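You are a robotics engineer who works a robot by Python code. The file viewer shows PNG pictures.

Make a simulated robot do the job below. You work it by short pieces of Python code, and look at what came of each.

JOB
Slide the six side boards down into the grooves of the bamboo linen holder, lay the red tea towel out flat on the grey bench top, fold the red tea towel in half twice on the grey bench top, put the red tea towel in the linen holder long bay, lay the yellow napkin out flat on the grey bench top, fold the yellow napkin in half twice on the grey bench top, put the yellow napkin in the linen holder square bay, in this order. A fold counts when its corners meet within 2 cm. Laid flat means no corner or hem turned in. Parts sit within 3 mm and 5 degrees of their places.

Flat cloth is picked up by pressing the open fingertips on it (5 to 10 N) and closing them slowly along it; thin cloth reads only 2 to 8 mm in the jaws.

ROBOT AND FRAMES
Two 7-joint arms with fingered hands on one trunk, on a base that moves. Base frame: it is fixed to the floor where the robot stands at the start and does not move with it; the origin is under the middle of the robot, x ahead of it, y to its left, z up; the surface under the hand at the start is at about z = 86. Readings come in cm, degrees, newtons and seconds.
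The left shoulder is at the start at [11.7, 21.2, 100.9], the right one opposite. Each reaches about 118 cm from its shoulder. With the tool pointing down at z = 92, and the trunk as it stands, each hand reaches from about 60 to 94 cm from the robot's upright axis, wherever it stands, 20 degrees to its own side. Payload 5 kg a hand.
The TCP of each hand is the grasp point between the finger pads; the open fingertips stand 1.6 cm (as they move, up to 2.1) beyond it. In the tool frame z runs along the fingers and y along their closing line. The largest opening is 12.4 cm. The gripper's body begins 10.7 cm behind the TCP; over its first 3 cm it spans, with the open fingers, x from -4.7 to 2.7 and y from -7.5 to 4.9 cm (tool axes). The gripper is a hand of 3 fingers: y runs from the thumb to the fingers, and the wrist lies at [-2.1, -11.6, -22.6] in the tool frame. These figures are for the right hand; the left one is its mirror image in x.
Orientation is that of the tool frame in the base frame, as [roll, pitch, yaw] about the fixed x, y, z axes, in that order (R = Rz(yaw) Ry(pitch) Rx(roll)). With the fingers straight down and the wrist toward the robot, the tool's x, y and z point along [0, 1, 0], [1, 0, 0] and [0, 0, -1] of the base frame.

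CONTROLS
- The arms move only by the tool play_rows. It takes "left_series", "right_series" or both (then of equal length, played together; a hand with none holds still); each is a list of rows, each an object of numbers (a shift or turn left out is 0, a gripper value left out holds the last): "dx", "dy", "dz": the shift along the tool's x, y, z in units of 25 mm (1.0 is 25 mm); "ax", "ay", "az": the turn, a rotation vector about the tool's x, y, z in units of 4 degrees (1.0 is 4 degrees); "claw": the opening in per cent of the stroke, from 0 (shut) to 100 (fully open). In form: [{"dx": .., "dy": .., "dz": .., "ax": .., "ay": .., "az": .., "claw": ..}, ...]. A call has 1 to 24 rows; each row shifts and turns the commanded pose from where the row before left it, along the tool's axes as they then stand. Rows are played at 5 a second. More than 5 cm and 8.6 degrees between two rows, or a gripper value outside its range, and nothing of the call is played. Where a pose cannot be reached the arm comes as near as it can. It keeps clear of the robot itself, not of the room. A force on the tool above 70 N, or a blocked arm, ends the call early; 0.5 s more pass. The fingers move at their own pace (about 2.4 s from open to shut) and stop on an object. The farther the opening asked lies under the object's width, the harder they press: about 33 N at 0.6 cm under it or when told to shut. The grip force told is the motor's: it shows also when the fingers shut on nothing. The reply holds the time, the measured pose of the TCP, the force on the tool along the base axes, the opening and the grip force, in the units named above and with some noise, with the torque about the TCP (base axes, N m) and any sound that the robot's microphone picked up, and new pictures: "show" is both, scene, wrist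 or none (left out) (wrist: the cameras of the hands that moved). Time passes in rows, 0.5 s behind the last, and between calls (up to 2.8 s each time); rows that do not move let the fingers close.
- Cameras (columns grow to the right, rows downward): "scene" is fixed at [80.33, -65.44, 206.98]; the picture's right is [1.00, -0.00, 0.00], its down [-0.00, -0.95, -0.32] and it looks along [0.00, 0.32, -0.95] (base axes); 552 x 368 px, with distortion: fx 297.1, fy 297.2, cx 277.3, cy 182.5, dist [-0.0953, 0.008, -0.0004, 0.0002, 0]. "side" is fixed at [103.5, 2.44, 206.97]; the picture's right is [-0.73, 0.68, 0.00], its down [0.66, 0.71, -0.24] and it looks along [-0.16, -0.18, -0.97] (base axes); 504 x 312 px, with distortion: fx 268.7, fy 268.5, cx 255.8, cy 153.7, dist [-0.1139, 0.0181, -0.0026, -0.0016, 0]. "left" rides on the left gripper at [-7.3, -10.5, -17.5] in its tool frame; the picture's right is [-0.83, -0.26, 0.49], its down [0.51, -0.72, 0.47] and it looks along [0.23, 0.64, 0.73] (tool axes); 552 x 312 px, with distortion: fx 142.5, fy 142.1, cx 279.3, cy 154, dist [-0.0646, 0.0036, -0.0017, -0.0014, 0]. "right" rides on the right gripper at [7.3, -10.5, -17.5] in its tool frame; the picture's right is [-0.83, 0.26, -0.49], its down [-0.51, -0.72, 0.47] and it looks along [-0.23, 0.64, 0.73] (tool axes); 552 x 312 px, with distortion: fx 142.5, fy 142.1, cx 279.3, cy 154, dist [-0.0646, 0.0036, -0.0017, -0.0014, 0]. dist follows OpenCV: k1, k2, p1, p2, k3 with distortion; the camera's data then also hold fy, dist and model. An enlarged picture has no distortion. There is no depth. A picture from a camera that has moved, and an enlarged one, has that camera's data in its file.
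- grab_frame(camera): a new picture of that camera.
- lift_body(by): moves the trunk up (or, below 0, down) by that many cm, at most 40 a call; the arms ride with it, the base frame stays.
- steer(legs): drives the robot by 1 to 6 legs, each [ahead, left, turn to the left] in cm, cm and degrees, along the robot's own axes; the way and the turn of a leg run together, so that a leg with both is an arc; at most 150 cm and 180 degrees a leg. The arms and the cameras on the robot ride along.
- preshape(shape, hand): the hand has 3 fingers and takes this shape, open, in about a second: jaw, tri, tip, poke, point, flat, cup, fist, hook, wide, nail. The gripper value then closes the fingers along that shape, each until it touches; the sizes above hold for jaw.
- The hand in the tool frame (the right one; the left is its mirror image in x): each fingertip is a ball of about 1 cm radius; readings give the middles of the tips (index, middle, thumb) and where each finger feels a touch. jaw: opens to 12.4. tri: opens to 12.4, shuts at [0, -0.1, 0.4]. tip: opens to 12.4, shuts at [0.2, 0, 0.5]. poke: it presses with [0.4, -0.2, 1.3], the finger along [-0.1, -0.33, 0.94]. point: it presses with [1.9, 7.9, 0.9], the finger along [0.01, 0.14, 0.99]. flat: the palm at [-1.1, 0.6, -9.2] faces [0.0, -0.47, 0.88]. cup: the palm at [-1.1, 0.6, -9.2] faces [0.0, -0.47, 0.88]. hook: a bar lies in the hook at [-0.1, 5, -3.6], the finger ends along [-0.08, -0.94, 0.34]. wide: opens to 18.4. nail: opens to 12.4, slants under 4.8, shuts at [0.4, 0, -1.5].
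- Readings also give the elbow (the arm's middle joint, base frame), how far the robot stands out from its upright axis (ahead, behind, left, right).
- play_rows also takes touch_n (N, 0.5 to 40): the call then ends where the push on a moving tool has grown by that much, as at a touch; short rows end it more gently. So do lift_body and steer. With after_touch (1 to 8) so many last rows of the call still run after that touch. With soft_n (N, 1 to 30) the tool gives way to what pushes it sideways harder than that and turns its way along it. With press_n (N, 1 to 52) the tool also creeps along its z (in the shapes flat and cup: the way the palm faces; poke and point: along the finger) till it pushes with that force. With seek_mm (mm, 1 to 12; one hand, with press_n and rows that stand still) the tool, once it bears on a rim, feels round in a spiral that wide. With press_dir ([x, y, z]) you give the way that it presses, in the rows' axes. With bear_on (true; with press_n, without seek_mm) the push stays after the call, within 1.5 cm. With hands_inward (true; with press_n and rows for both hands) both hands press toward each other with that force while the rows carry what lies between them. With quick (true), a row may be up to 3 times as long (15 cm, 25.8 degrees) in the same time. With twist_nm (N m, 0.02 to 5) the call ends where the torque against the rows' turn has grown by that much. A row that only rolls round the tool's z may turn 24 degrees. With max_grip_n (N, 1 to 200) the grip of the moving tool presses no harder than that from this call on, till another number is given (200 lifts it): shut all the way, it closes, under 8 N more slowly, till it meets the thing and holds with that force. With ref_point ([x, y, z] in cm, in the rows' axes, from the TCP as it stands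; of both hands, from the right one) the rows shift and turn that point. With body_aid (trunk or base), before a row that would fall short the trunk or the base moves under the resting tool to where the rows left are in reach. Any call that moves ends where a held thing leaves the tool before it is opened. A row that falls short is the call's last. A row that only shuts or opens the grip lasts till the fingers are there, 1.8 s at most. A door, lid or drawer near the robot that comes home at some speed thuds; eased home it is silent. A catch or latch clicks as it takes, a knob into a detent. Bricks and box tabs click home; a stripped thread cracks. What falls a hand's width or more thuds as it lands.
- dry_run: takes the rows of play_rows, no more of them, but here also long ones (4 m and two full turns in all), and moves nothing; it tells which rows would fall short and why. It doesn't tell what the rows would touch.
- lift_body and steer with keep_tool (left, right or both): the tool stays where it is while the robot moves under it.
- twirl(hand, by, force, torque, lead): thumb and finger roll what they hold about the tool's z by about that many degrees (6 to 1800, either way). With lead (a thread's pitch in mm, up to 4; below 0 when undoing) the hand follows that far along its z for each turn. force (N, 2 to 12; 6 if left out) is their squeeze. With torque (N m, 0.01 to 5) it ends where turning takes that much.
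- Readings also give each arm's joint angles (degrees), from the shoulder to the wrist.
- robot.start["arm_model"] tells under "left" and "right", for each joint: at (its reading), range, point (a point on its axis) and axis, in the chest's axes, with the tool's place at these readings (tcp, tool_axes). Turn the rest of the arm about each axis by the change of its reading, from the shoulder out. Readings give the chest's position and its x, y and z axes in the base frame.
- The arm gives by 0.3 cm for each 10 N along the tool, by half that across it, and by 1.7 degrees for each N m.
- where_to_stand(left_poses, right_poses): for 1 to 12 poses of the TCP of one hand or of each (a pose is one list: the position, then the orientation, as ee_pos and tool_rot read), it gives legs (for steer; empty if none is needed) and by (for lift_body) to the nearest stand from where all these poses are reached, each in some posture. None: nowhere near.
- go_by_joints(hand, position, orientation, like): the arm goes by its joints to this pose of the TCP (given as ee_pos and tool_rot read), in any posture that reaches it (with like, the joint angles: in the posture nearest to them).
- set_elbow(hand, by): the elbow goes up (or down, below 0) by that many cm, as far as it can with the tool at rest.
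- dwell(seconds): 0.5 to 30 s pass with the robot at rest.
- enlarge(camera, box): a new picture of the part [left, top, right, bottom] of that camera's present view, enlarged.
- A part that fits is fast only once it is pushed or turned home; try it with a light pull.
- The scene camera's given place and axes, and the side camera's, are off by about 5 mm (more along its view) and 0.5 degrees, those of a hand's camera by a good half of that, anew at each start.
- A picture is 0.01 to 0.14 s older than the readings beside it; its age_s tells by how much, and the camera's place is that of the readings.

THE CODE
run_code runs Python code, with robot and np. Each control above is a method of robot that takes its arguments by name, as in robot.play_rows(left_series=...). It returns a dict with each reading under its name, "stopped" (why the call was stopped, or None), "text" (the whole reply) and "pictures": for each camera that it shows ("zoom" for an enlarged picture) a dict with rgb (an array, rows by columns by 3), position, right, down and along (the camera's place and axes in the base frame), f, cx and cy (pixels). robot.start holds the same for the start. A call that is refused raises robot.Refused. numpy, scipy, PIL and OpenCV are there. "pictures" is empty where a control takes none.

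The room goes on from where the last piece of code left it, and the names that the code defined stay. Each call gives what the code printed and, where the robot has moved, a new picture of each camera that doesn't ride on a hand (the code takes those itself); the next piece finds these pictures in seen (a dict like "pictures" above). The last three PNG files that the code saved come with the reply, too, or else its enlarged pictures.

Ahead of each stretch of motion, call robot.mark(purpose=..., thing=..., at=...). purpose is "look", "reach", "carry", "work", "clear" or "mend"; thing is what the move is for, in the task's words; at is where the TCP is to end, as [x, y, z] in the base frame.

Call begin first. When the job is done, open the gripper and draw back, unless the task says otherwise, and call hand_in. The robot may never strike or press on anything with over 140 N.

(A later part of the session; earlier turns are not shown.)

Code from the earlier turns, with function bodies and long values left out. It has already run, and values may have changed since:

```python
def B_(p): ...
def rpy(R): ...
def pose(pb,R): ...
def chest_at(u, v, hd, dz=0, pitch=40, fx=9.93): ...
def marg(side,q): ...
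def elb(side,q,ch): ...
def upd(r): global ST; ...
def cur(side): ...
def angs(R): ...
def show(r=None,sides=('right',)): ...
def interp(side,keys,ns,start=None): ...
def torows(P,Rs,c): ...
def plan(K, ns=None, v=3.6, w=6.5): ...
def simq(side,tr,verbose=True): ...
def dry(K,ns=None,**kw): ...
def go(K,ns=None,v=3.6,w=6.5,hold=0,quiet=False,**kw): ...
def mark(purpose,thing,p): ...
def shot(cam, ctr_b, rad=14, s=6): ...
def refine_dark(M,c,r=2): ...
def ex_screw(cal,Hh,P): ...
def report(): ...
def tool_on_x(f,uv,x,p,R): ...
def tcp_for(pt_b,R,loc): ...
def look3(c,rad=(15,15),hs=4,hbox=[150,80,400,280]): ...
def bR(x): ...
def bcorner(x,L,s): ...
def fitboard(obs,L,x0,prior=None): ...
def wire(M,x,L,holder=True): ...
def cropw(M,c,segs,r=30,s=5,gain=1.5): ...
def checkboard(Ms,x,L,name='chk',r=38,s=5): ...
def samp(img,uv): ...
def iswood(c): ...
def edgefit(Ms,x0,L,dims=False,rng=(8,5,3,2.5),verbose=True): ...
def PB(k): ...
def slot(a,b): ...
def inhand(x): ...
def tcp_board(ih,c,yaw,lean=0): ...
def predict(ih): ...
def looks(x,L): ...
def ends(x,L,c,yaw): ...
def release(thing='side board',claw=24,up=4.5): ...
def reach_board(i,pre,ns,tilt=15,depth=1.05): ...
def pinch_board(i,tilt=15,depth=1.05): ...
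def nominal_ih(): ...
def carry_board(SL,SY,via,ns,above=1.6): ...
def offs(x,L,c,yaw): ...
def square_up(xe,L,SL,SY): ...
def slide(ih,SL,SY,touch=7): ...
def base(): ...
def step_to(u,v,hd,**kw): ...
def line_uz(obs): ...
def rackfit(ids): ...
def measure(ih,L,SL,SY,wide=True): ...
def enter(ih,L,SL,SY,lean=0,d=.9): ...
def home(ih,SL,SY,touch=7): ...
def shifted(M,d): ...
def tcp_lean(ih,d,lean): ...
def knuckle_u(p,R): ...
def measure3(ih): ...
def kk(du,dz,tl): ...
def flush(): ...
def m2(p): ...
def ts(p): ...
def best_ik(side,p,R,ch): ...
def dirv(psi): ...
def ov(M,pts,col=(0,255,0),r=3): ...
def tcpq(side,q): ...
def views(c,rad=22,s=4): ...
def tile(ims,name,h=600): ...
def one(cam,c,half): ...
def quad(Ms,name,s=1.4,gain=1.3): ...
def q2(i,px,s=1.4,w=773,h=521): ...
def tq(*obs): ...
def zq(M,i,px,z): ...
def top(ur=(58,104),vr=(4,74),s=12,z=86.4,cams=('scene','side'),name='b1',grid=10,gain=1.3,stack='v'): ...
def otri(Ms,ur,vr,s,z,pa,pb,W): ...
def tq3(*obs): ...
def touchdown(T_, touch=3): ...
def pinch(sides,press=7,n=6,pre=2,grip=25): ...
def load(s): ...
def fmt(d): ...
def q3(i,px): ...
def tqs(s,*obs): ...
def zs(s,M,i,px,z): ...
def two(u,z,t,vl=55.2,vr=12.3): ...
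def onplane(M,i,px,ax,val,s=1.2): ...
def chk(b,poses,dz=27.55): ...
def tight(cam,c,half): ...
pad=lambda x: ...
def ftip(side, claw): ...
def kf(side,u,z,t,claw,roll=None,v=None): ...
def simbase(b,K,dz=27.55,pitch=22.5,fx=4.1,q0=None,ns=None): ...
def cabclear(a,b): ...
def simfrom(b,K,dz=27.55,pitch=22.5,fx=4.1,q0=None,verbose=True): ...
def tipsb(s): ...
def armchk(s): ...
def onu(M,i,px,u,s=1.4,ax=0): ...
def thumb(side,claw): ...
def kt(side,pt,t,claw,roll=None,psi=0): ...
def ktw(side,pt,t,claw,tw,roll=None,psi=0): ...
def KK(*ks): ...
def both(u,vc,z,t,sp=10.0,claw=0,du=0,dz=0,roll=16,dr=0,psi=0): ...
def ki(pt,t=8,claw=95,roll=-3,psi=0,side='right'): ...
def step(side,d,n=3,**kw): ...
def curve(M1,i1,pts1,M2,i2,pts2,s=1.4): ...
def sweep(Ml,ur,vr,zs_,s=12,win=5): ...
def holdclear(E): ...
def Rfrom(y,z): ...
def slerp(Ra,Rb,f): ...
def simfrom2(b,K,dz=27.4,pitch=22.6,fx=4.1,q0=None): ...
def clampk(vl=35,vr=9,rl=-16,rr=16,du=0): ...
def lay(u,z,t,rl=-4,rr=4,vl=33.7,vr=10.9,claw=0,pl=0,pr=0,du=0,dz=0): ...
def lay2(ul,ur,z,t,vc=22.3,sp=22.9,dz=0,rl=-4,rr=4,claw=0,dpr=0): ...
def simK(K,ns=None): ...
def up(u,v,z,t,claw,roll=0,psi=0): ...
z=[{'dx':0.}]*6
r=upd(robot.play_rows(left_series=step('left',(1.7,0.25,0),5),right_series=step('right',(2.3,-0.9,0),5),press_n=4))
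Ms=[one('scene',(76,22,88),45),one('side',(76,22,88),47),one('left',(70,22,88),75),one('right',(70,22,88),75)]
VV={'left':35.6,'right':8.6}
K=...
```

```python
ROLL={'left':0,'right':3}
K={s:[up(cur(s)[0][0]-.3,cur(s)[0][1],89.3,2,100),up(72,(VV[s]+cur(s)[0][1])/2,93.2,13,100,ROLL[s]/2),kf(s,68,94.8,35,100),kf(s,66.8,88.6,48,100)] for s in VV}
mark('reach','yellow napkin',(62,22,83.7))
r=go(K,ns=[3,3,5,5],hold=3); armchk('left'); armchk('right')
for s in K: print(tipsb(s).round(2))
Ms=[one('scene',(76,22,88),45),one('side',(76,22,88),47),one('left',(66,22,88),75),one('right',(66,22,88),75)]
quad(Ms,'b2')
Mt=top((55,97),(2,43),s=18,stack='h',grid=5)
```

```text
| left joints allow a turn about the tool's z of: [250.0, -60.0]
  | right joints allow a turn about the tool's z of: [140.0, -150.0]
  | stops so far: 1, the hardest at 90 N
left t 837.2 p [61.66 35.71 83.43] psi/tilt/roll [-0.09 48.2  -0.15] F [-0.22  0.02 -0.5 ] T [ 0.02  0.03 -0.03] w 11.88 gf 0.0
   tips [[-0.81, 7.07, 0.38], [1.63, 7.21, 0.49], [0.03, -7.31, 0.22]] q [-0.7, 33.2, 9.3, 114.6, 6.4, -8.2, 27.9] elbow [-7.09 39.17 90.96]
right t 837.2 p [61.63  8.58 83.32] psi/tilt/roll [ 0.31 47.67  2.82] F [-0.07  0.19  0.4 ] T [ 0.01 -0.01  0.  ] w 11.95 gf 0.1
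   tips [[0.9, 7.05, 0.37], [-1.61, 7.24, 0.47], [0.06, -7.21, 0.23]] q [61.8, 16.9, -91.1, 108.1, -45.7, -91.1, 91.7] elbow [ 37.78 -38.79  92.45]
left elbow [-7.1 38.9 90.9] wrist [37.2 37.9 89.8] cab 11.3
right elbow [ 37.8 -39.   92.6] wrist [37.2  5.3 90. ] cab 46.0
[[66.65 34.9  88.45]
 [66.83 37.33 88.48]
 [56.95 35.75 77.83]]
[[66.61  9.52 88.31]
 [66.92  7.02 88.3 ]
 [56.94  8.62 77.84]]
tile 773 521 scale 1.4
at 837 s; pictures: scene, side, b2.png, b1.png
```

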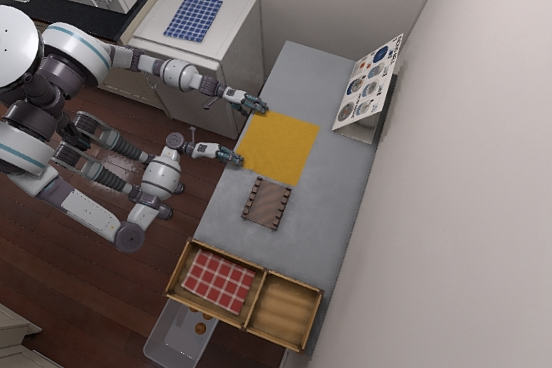

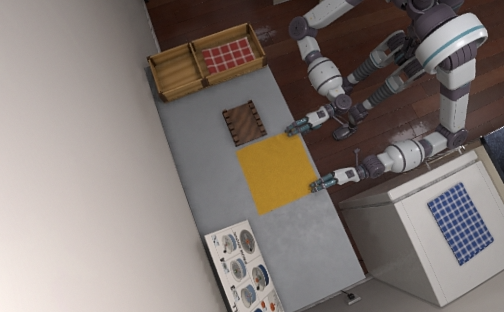

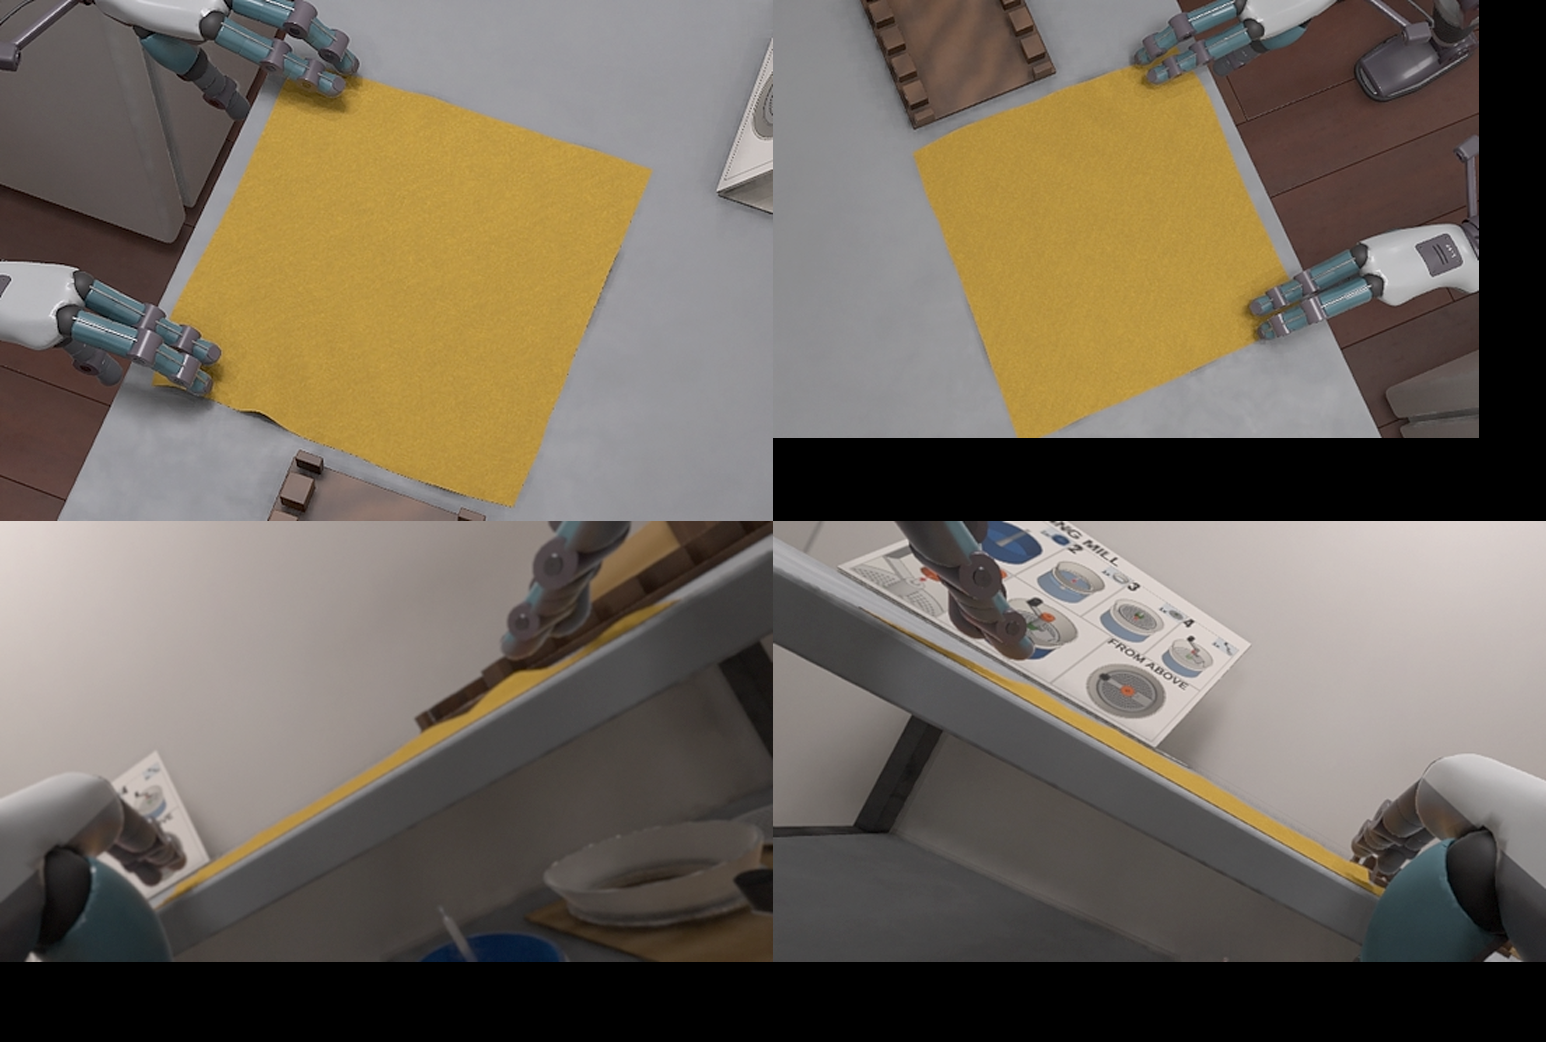

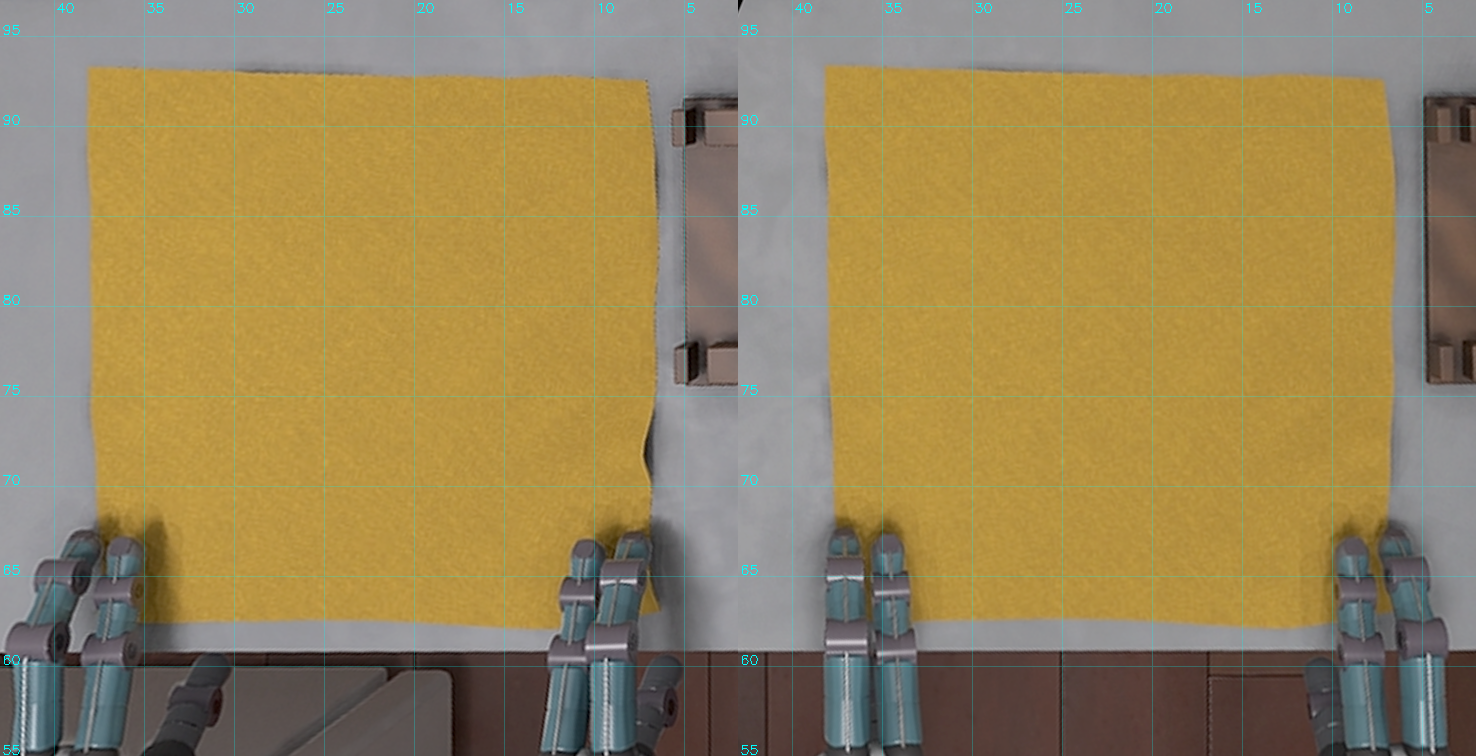

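```python
VV={'left':35.4,'right':8.8}
mark('reach','yellow napkin',(61.7,22,82.3))
r=go({s:[kf(s,66.9,87.65,48,100)] for s in VV},ns=[2],quiet=True)
t=np.radians(48); PD=[0,-float(np.sin(t)),float(np.cos(t))]
z=[{'dx':0.}]*5
mark('work','yellow napkin',(56.4,22,82))
r=upd(robot.play_rows(left_series=z+step('left',(-5.0,0,0),9),right_series=z+step('right',(-5.2,0,0),9),press_n=3.5,press_dir=PD)); show(r,('left','right'))
for s in VV: print(tipsb(s).round(2))
Ms=[one('scene',(72,22,88),45),one('side',(72,22,88),47),one('left',(60,22,86),75),one('right',(60,22,86),75)]
quad(Ms,'b2')
Mt=top((52,94),(2,43),s=18,stack='h',grid=5)
```

```text
| left joints allow a turn about the tool's z of: [240.0, -30.0]
  | right joints allow a turn about the tool's z of: [140.0, -330.0]
  | stops so far: 1, the hardest at 90 N
left t 841.4 p [56.84 35.52 81.94] psi/tilt/roll [ 0.51 48.1  -0.15] F [0.46 1.04 4.5 ] T [ 0.05 -0.22  0.  ] w 11.75 gf 0.1
   tips [[-0.95, 7.12, 0.39], [1.63, 7.21, 0.49], [-0.12, -7.35, 0.2]] q [-7.3, 30.5, 12.1, 117.2, 5.6, -5.1, 27.0] elbow [-11.91  37.08  91.65]
right t 841.4 p [56.4   9.04 81.84] psi/tilt/roll [ 0.23 48.46  3.17] F [ 1.46 -0.72  3.7 ] T [-0.04 -0.21 -0.01] w 11.79 gf 0.0
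   tips [[0.9, 7.05, 0.37], [-1.63, 7.27, 0.48], [0.06, -7.21, 0.23]] q [57.8, 16.2, -93.5, 109.3, -51.1, -94.1, 91.7] elbow [ 35.   -38.46  90.5 ]
[[61.89 34.61 86.98]
 [62.01 37.19 86.98]
 [52.08 35.36 76.34]]
[[61.31  9.98 86.9 ]
 [61.65  7.46 86.9 ]
 [51.79  9.09 76.29]]
tile 773 521 scale 1.4
at 843 s; pictures: scene, side, b2.png, b1.png
```

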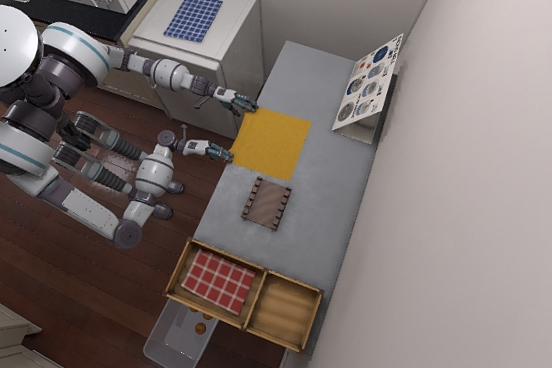

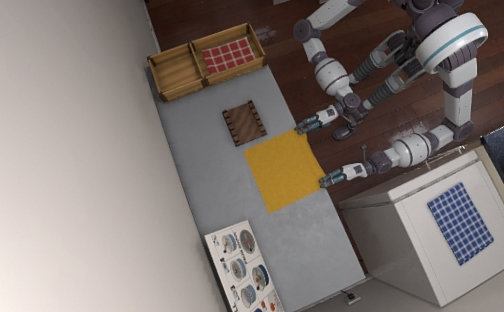

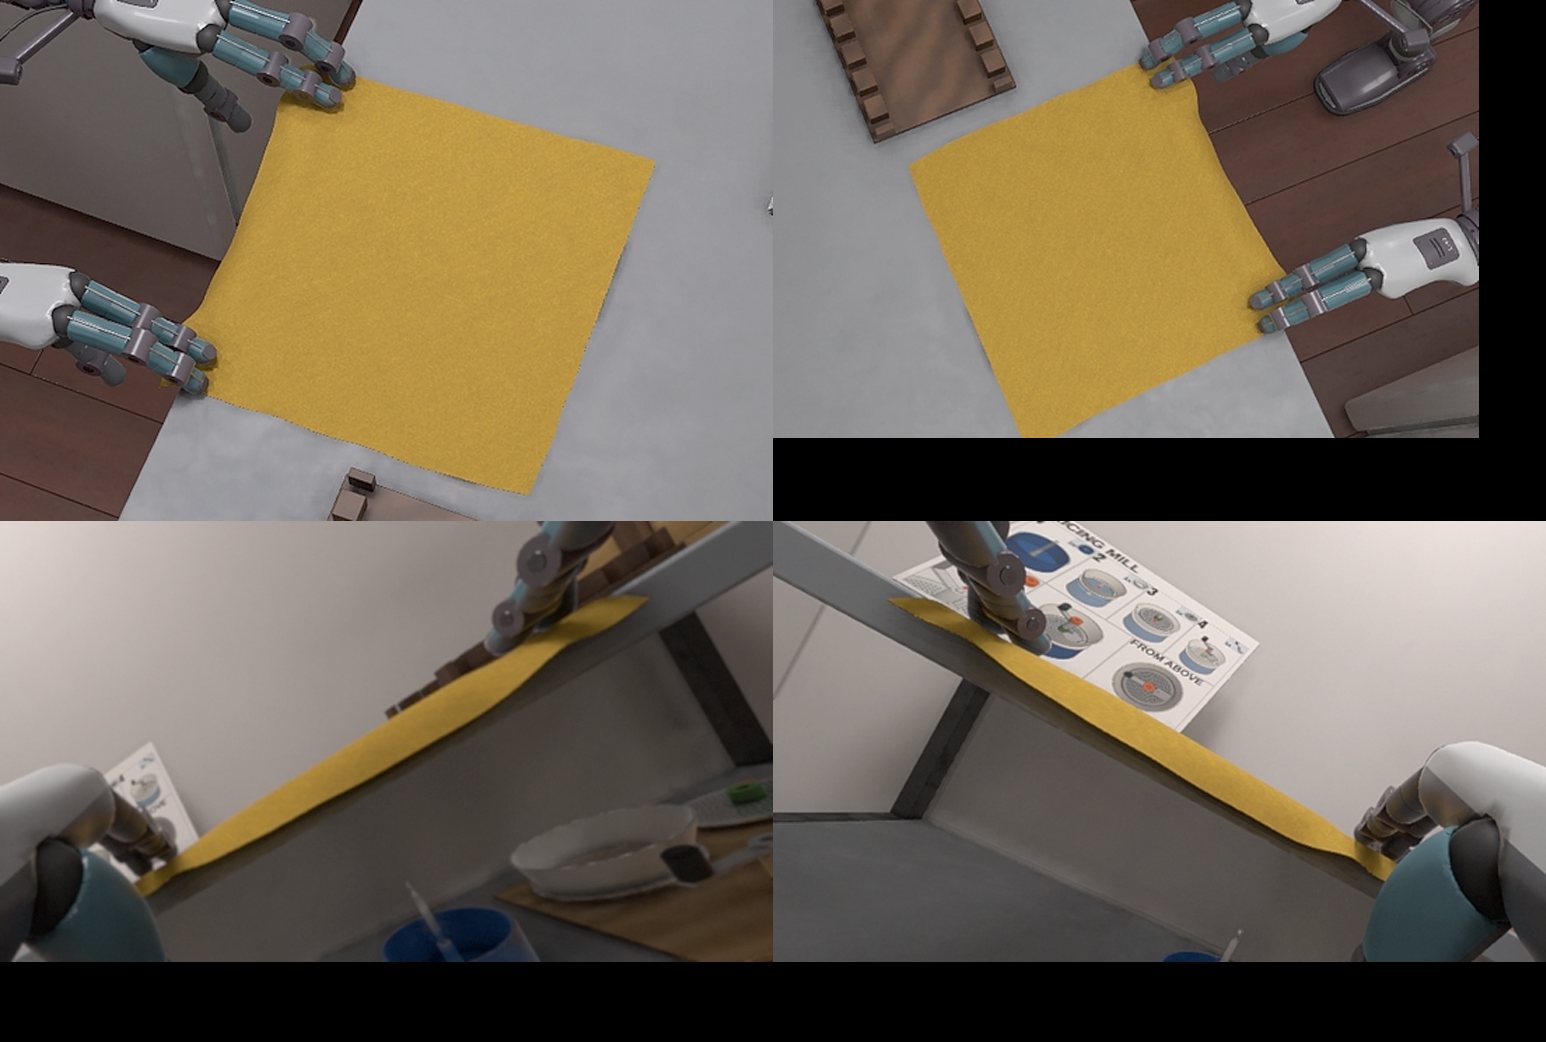

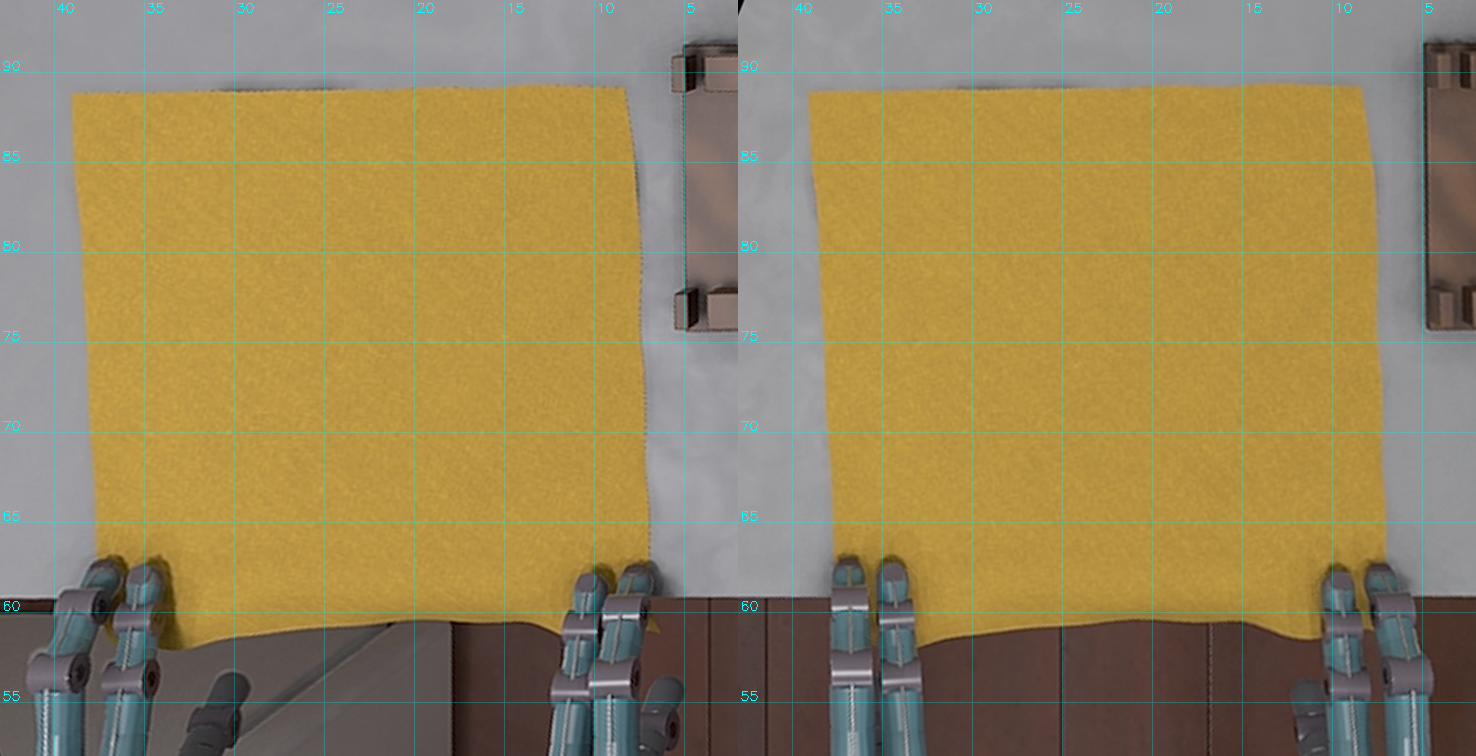

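```python
r=upd(robot.play_rows(left_series=step('left',(-0.65,0,0),3),right_series=step('right',(-0.7,0,0),3),press_n=3.5,press_dir=PD))
for s in VV: print(tipsb(s).round(2))
Ms=[one('scene',(60,9,86),14),one('side',(60,9,86),14),tight('left',(60,9,86),25),tight('right',(60,35,86),25)]
quad(Ms,'b2',gain=1.6)
Mt=top((52,70),(2,43),s=30,stack='v',grid=5)
```

```text
[[60.89 34.5  86.85]
 [61.32 36.96 87.61]
 [51.44 35.11 76.92]]
[[60.74  9.64 86.96]
 [60.95  7.25 86.94]
 [51.24  8.85 76.45]]
tile 773 521 scale 1.4
at 848 s; pictures: scene, side, b2.png, b1.png
```

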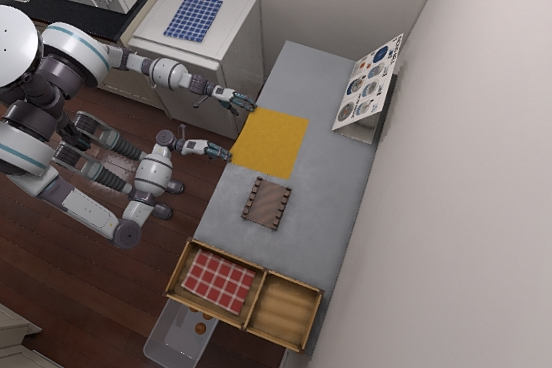

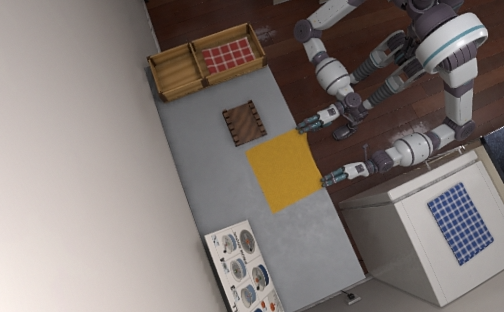

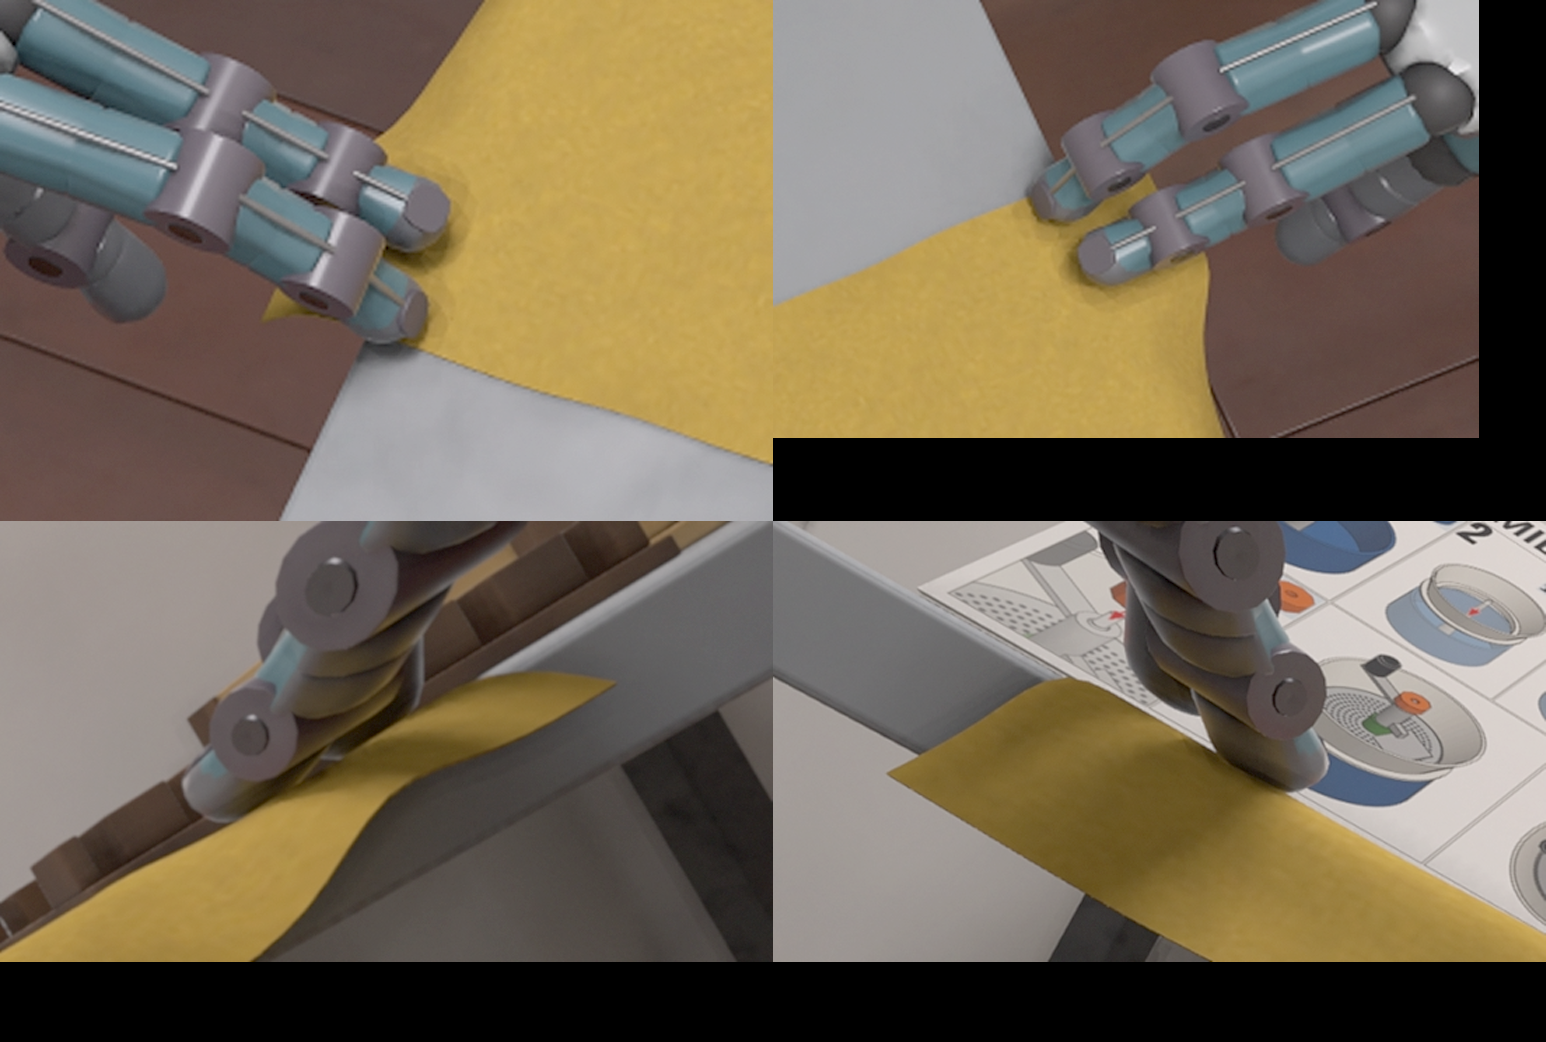

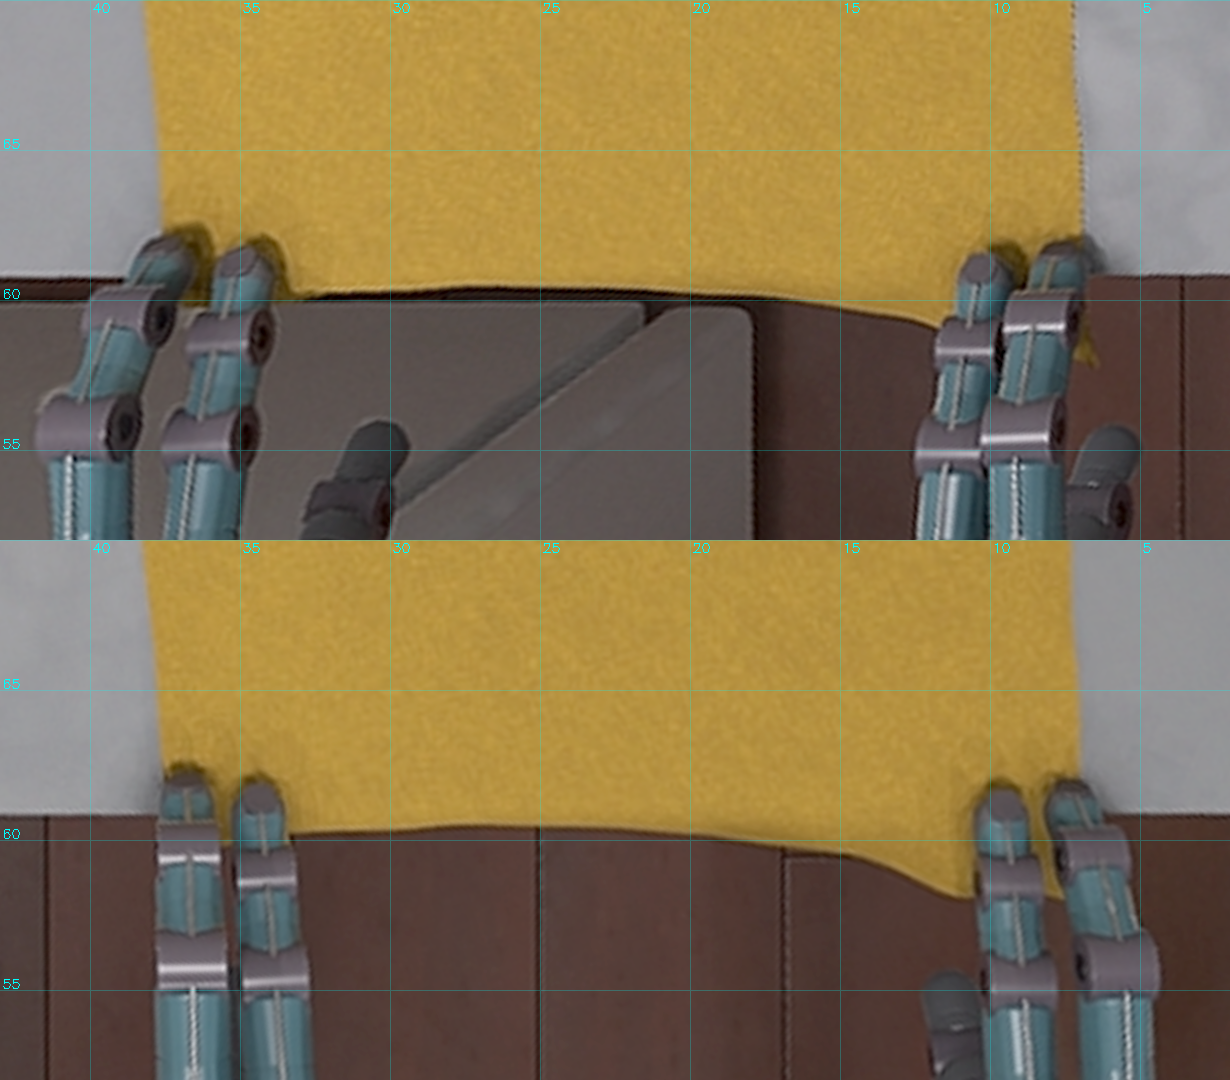

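```python
show(None,('left','right'))
M2=[one('scene',(60,35,85),14),one('side',(60,35,85),14),tight('left',(60,35,85),22),tight('right',(60,33,85),30)]
quad(M2,'b2',gain=1.7)
print('RC',tqs(1.4,(Ms[0],0,(262,321)),(Ms[2],2,(615,683))))
for v in (37,37.5,38): print(onu(Ms[3],3,(888,773),v,ax=1),onu(Ms[3],3,(1045,682),v,ax=1))
```

```text
left t 846.2 p [56.17 35.28 82.55] psi/tilt/roll [ 0.64 48.4  -0.45] F [ 0.55 -0.86  7.9 ] T [-0.02 -0.29 -0.01] w 11.61 gf 0.1
   tips [[-0.83, 6.34, 0.67], [1.63, 7.21, 0.49], [-0.12, -7.35, 0.2]] q [-8.3, 30.4, 12.8, 118.2, 5.8, -5.1, 27.1] elbow [-12.37  36.87  92.02]
right t 846.2 p [55.84  8.78 82.01] psi/tilt/roll [ 0.03 48.66  3.03] F [1.43 0.45 5.  ] T [-0.04 -0.21  0.03] w 12.31 gf 0.0
   tips [[0.84, 6.96, 0.46], [-1.56, 7.08, 0.5], [0.06, -7.21, 0.23]] q [57.4, 16.2, -93.7, 109.8, -51.8, -94.6, 91.3] elbow [ 34.94 -38.52  90.22]
tile 773 521 scale 1.4
RC (array([57.84,  6.62, 84.82]), array([0.06, 0.06]))
[57.47 37.   82.93] [59.01 37.   85.83]
[57.98 37.5  82.86] [59.55 37.5  85.82]
[58.49 38.   82.79] [60.1  38.   85.82]
at 850 s; pictures: b2.png
```

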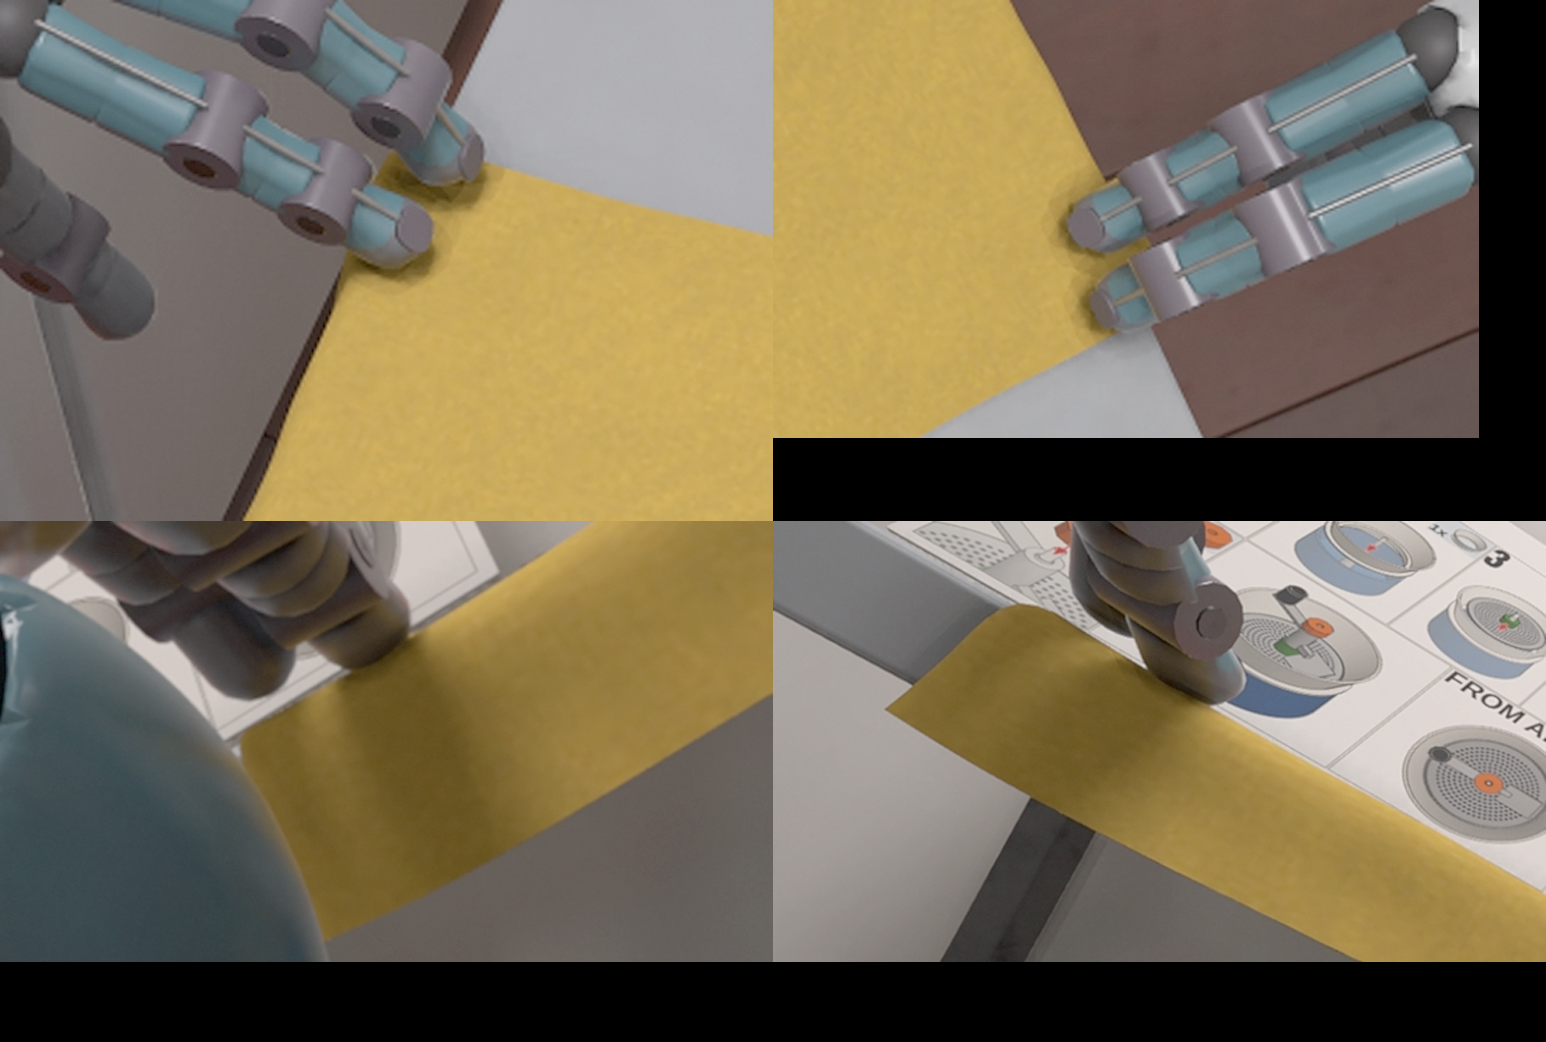

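```python
mark('mend','yellow napkin',(57.1,35.3,82.4))
r=upd(robot.play_rows(left_series=step('left',(0.9,0,0),3),press_n=3.5,press_dir=PD)); show(r,('left',))
print(tipsb('left').round(2))
M2=[one('scene',(60,35,85),14),one('side',(60,35,85),14),tight('left',(60,35,85),22),tight('right',(60,33,85),30)]
quad(M2,'b2',gain=1.7)
Mt=top((52,94),(2,43),s=18,stack='h',grid=5)
```

```text
| left joints allow a turn about the tool's z of: [240.0, -40.0]
  | stops so far: 1, the hardest at 90 N
left t 851.2 p [56.99 35.48 82.74] psi/tilt/roll [ 0.3 48.4  0. ] F [-1.31  0.89  4.8 ] T [-0.08 -0.32 -0.02] w 11.62 gf 0.0
   tips [[-0.77, 6.25, 0.58], [1.63, 7.21, 0.49], [-0.12, -7.35, 0.2]] q [-7.2, 30.7, 12.4, 117.8, 5.8, -5.5, 27.0] elbow [-11.48  37.2   91.85]
[[61.57 34.73 87.03]
 [62.13 37.14 87.81]
 [52.26 35.33 77.11]]
tile 773 521 scale 1.4
at 853 s; pictures: scene, side, b2.png, b1.png
```

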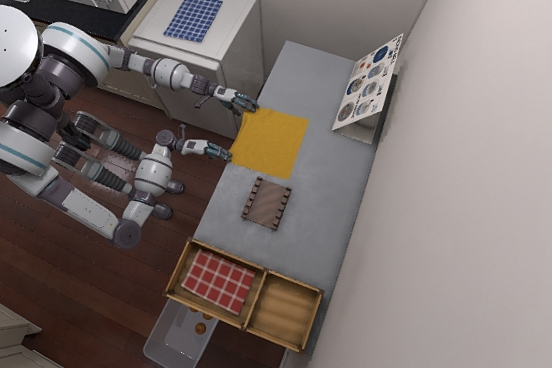

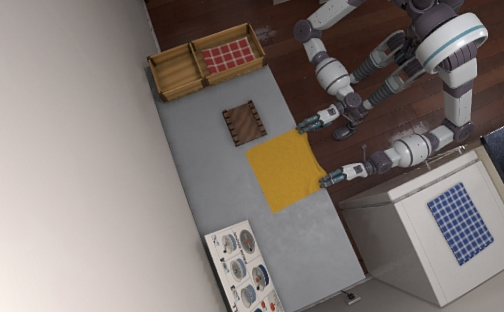

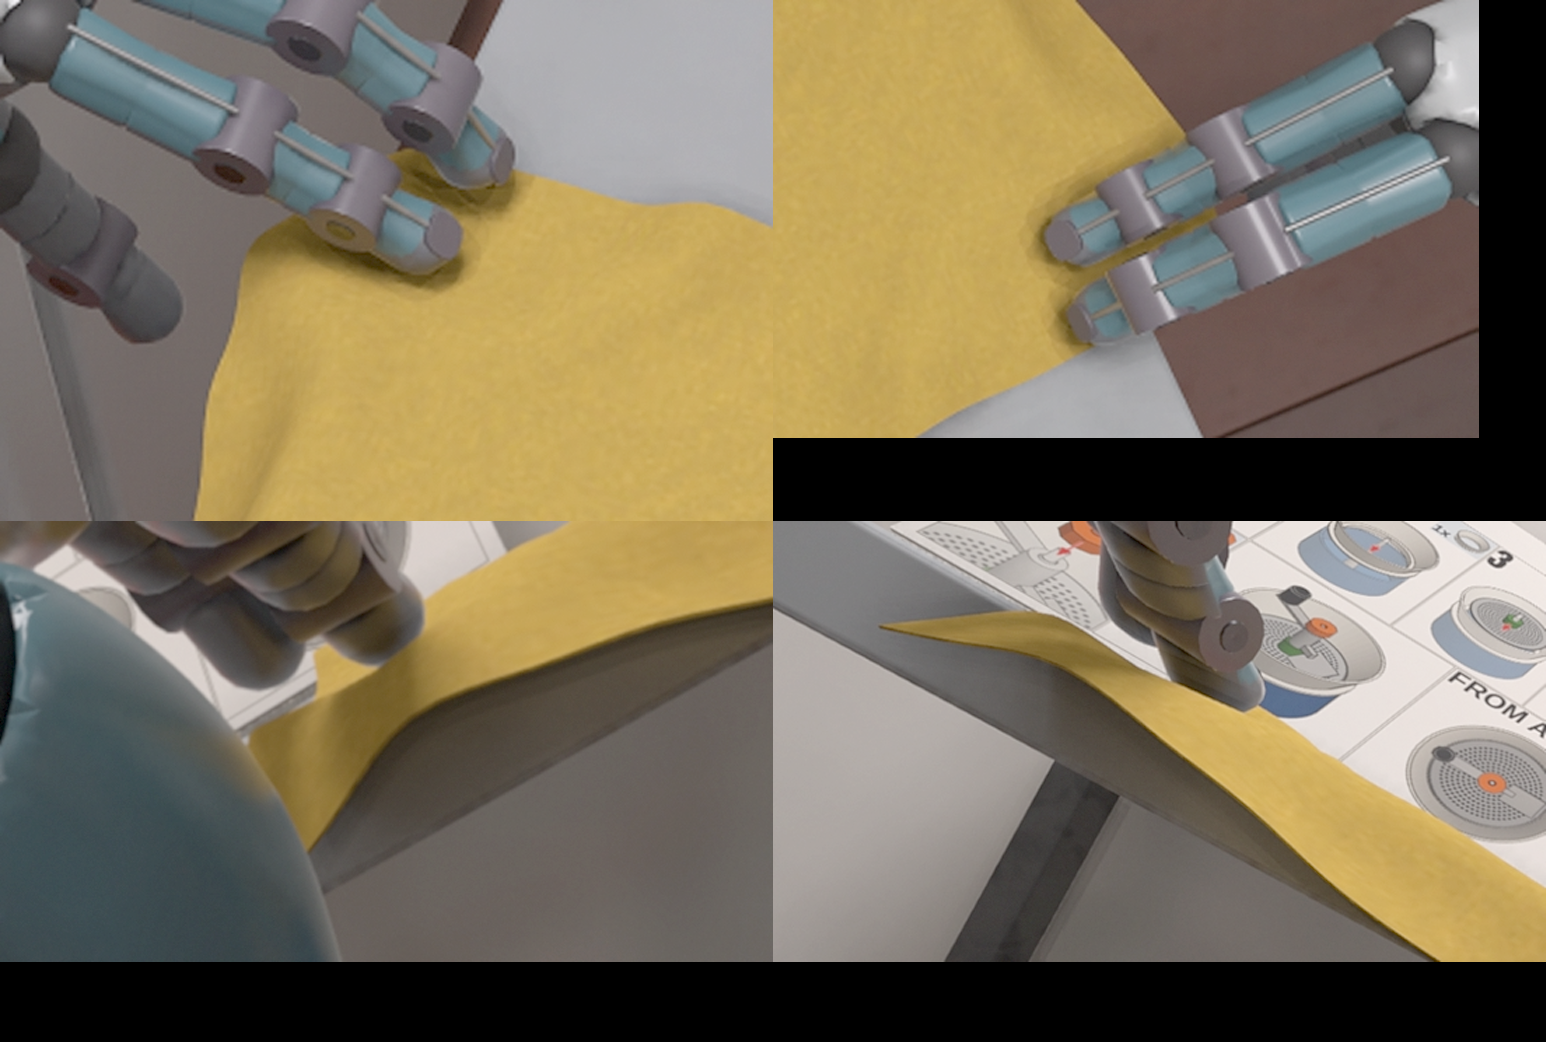

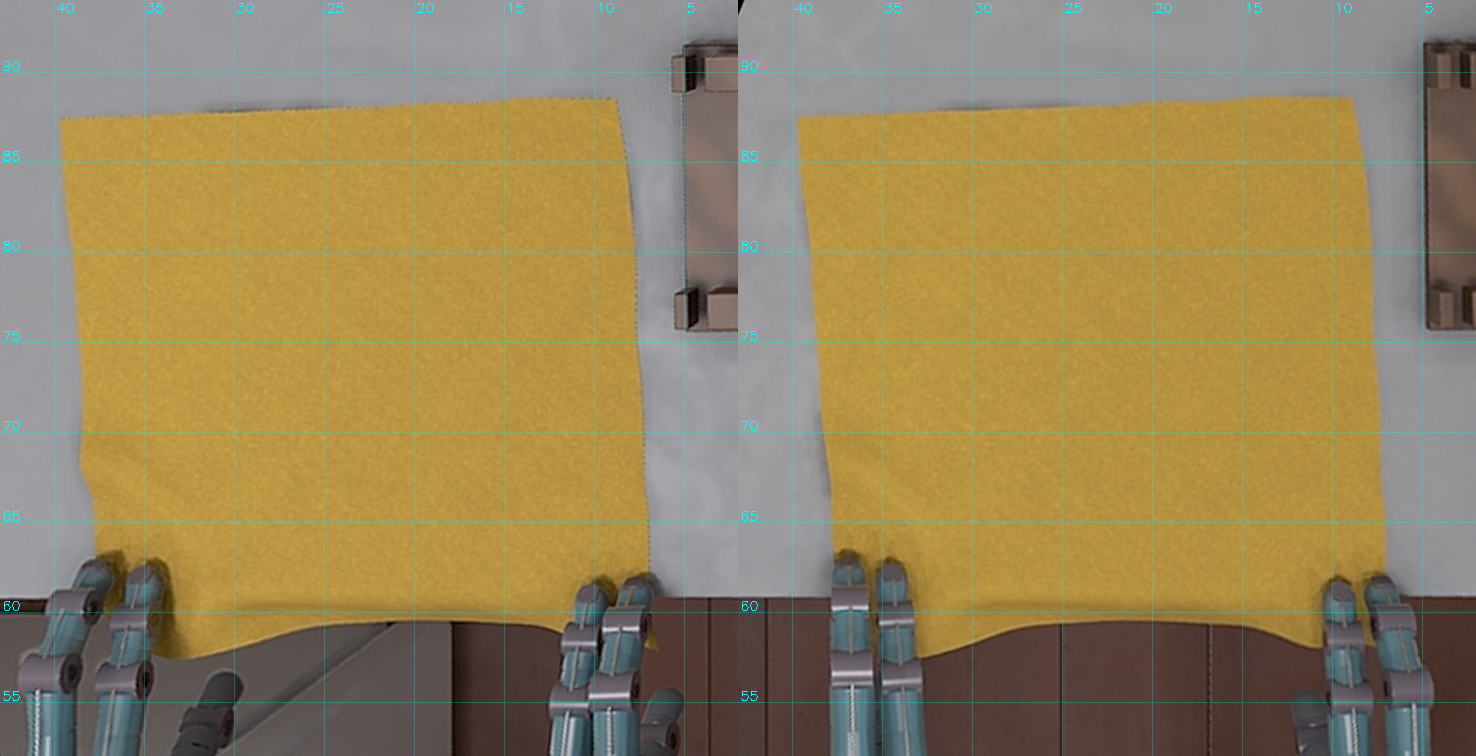

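```python
VV={'left':35.6,'right':8.7}
fu={'left':61.8,'right':61.1}; fz={'left':87.4,'right':87.1}
K={s:[kf(s,fu[s],fz[s],57,62),kf(s,fu[s],fz[s],{'left':58,'right':64}[s],30),kt(s,(59.2,VV[s],83.7),{'left':57,'right':62}[s],{'left':17,'right':15}[s])] for s in VV}
for s in K:
    for p,R,c in K[s]: print(s,(p+B_(R@thumb(s,c))).round(2),(p+B_(R@ftip(s,c))).round(2))
mark('reach','yellow napkin',(60.1,22,85.6))
r=go(K,ns=[6,5,3],hold=1,max_grip_n=15)
for s in VV: print(tipsb(s).round(2))
M2=[tight('left',(60,9,86),25),tight('right',(60,35,86),25),tight('right',(60,10,86),28),tight('left',(60,34,86),28)]
quad(M2,'b2',gain=1.7)
```

```text
left [56.36 35.65 79.2 ] [61.8 37.2 87.4]
left [58.62 35.65 82.5 ] [61.8 37.2 87.4]
left [59.2 35.6 83.7] [61.58 37.15 87.17]
right [55.46  8.76 79.03] [61.1   7.13 87.1 ]
right [58.24  8.76 82.  ] [61.1   7.13 87.1 ]
right [59.2  8.7 83.7] [61.35  7.07 87.04]
  | left joints allow a turn about the tool's z of: [230.0, -40.0]
  | right joints allow a turn about the tool's z of: [130.0, -290.0]
  | stops so far: 1, the hardest at 90 N
left t 856.9 p [60.19 35.62 85.52] psi/tilt/roll [-0.15 56.3   0.18] F [-0.19 -0.07  1.6 ] T [-0.   -0.05  0.  ] w 5.08 gf 0.1
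   tips [[-0.76, 6.63, 0.54], [1.57, 2.17, 0.52], [0.0, -2.43, 0.32]] q [-2.9, 28.2, 12.3, 114.9, 4.8, 1.3, 25.8] elbow [-9.17 35.32 89.69]
right t 856.9 p [59.84  8.87 85.58] psi/tilt/roll [-0.29 61.57  2.94] F [0.79 0.73 3.2 ] T [ 0.01 -0.09 -0.03] w 2.22 gf 15.4
   tips [[0.8, 1.98, 0.5], [-1.55, 2.07, 0.53], [-0.01, -1.88, 0.27]] q [60.8, 15.9, -95.6, 105.1, -61.7, -94.3, 94.8] elbow [ 37.42 -38.37  91.88]
[[64.32 34.85 90.73]
 [61.83 37.19 87.04]
 [59.11 35.62 83.32]]
[[61.19  9.69 87.1 ]
 [61.36  7.34 87.11]
 [59.18  8.88 83.8 ]]
tile 773 521 scale 1.4
at 857 s; pictures: scene, side, b2.png
```

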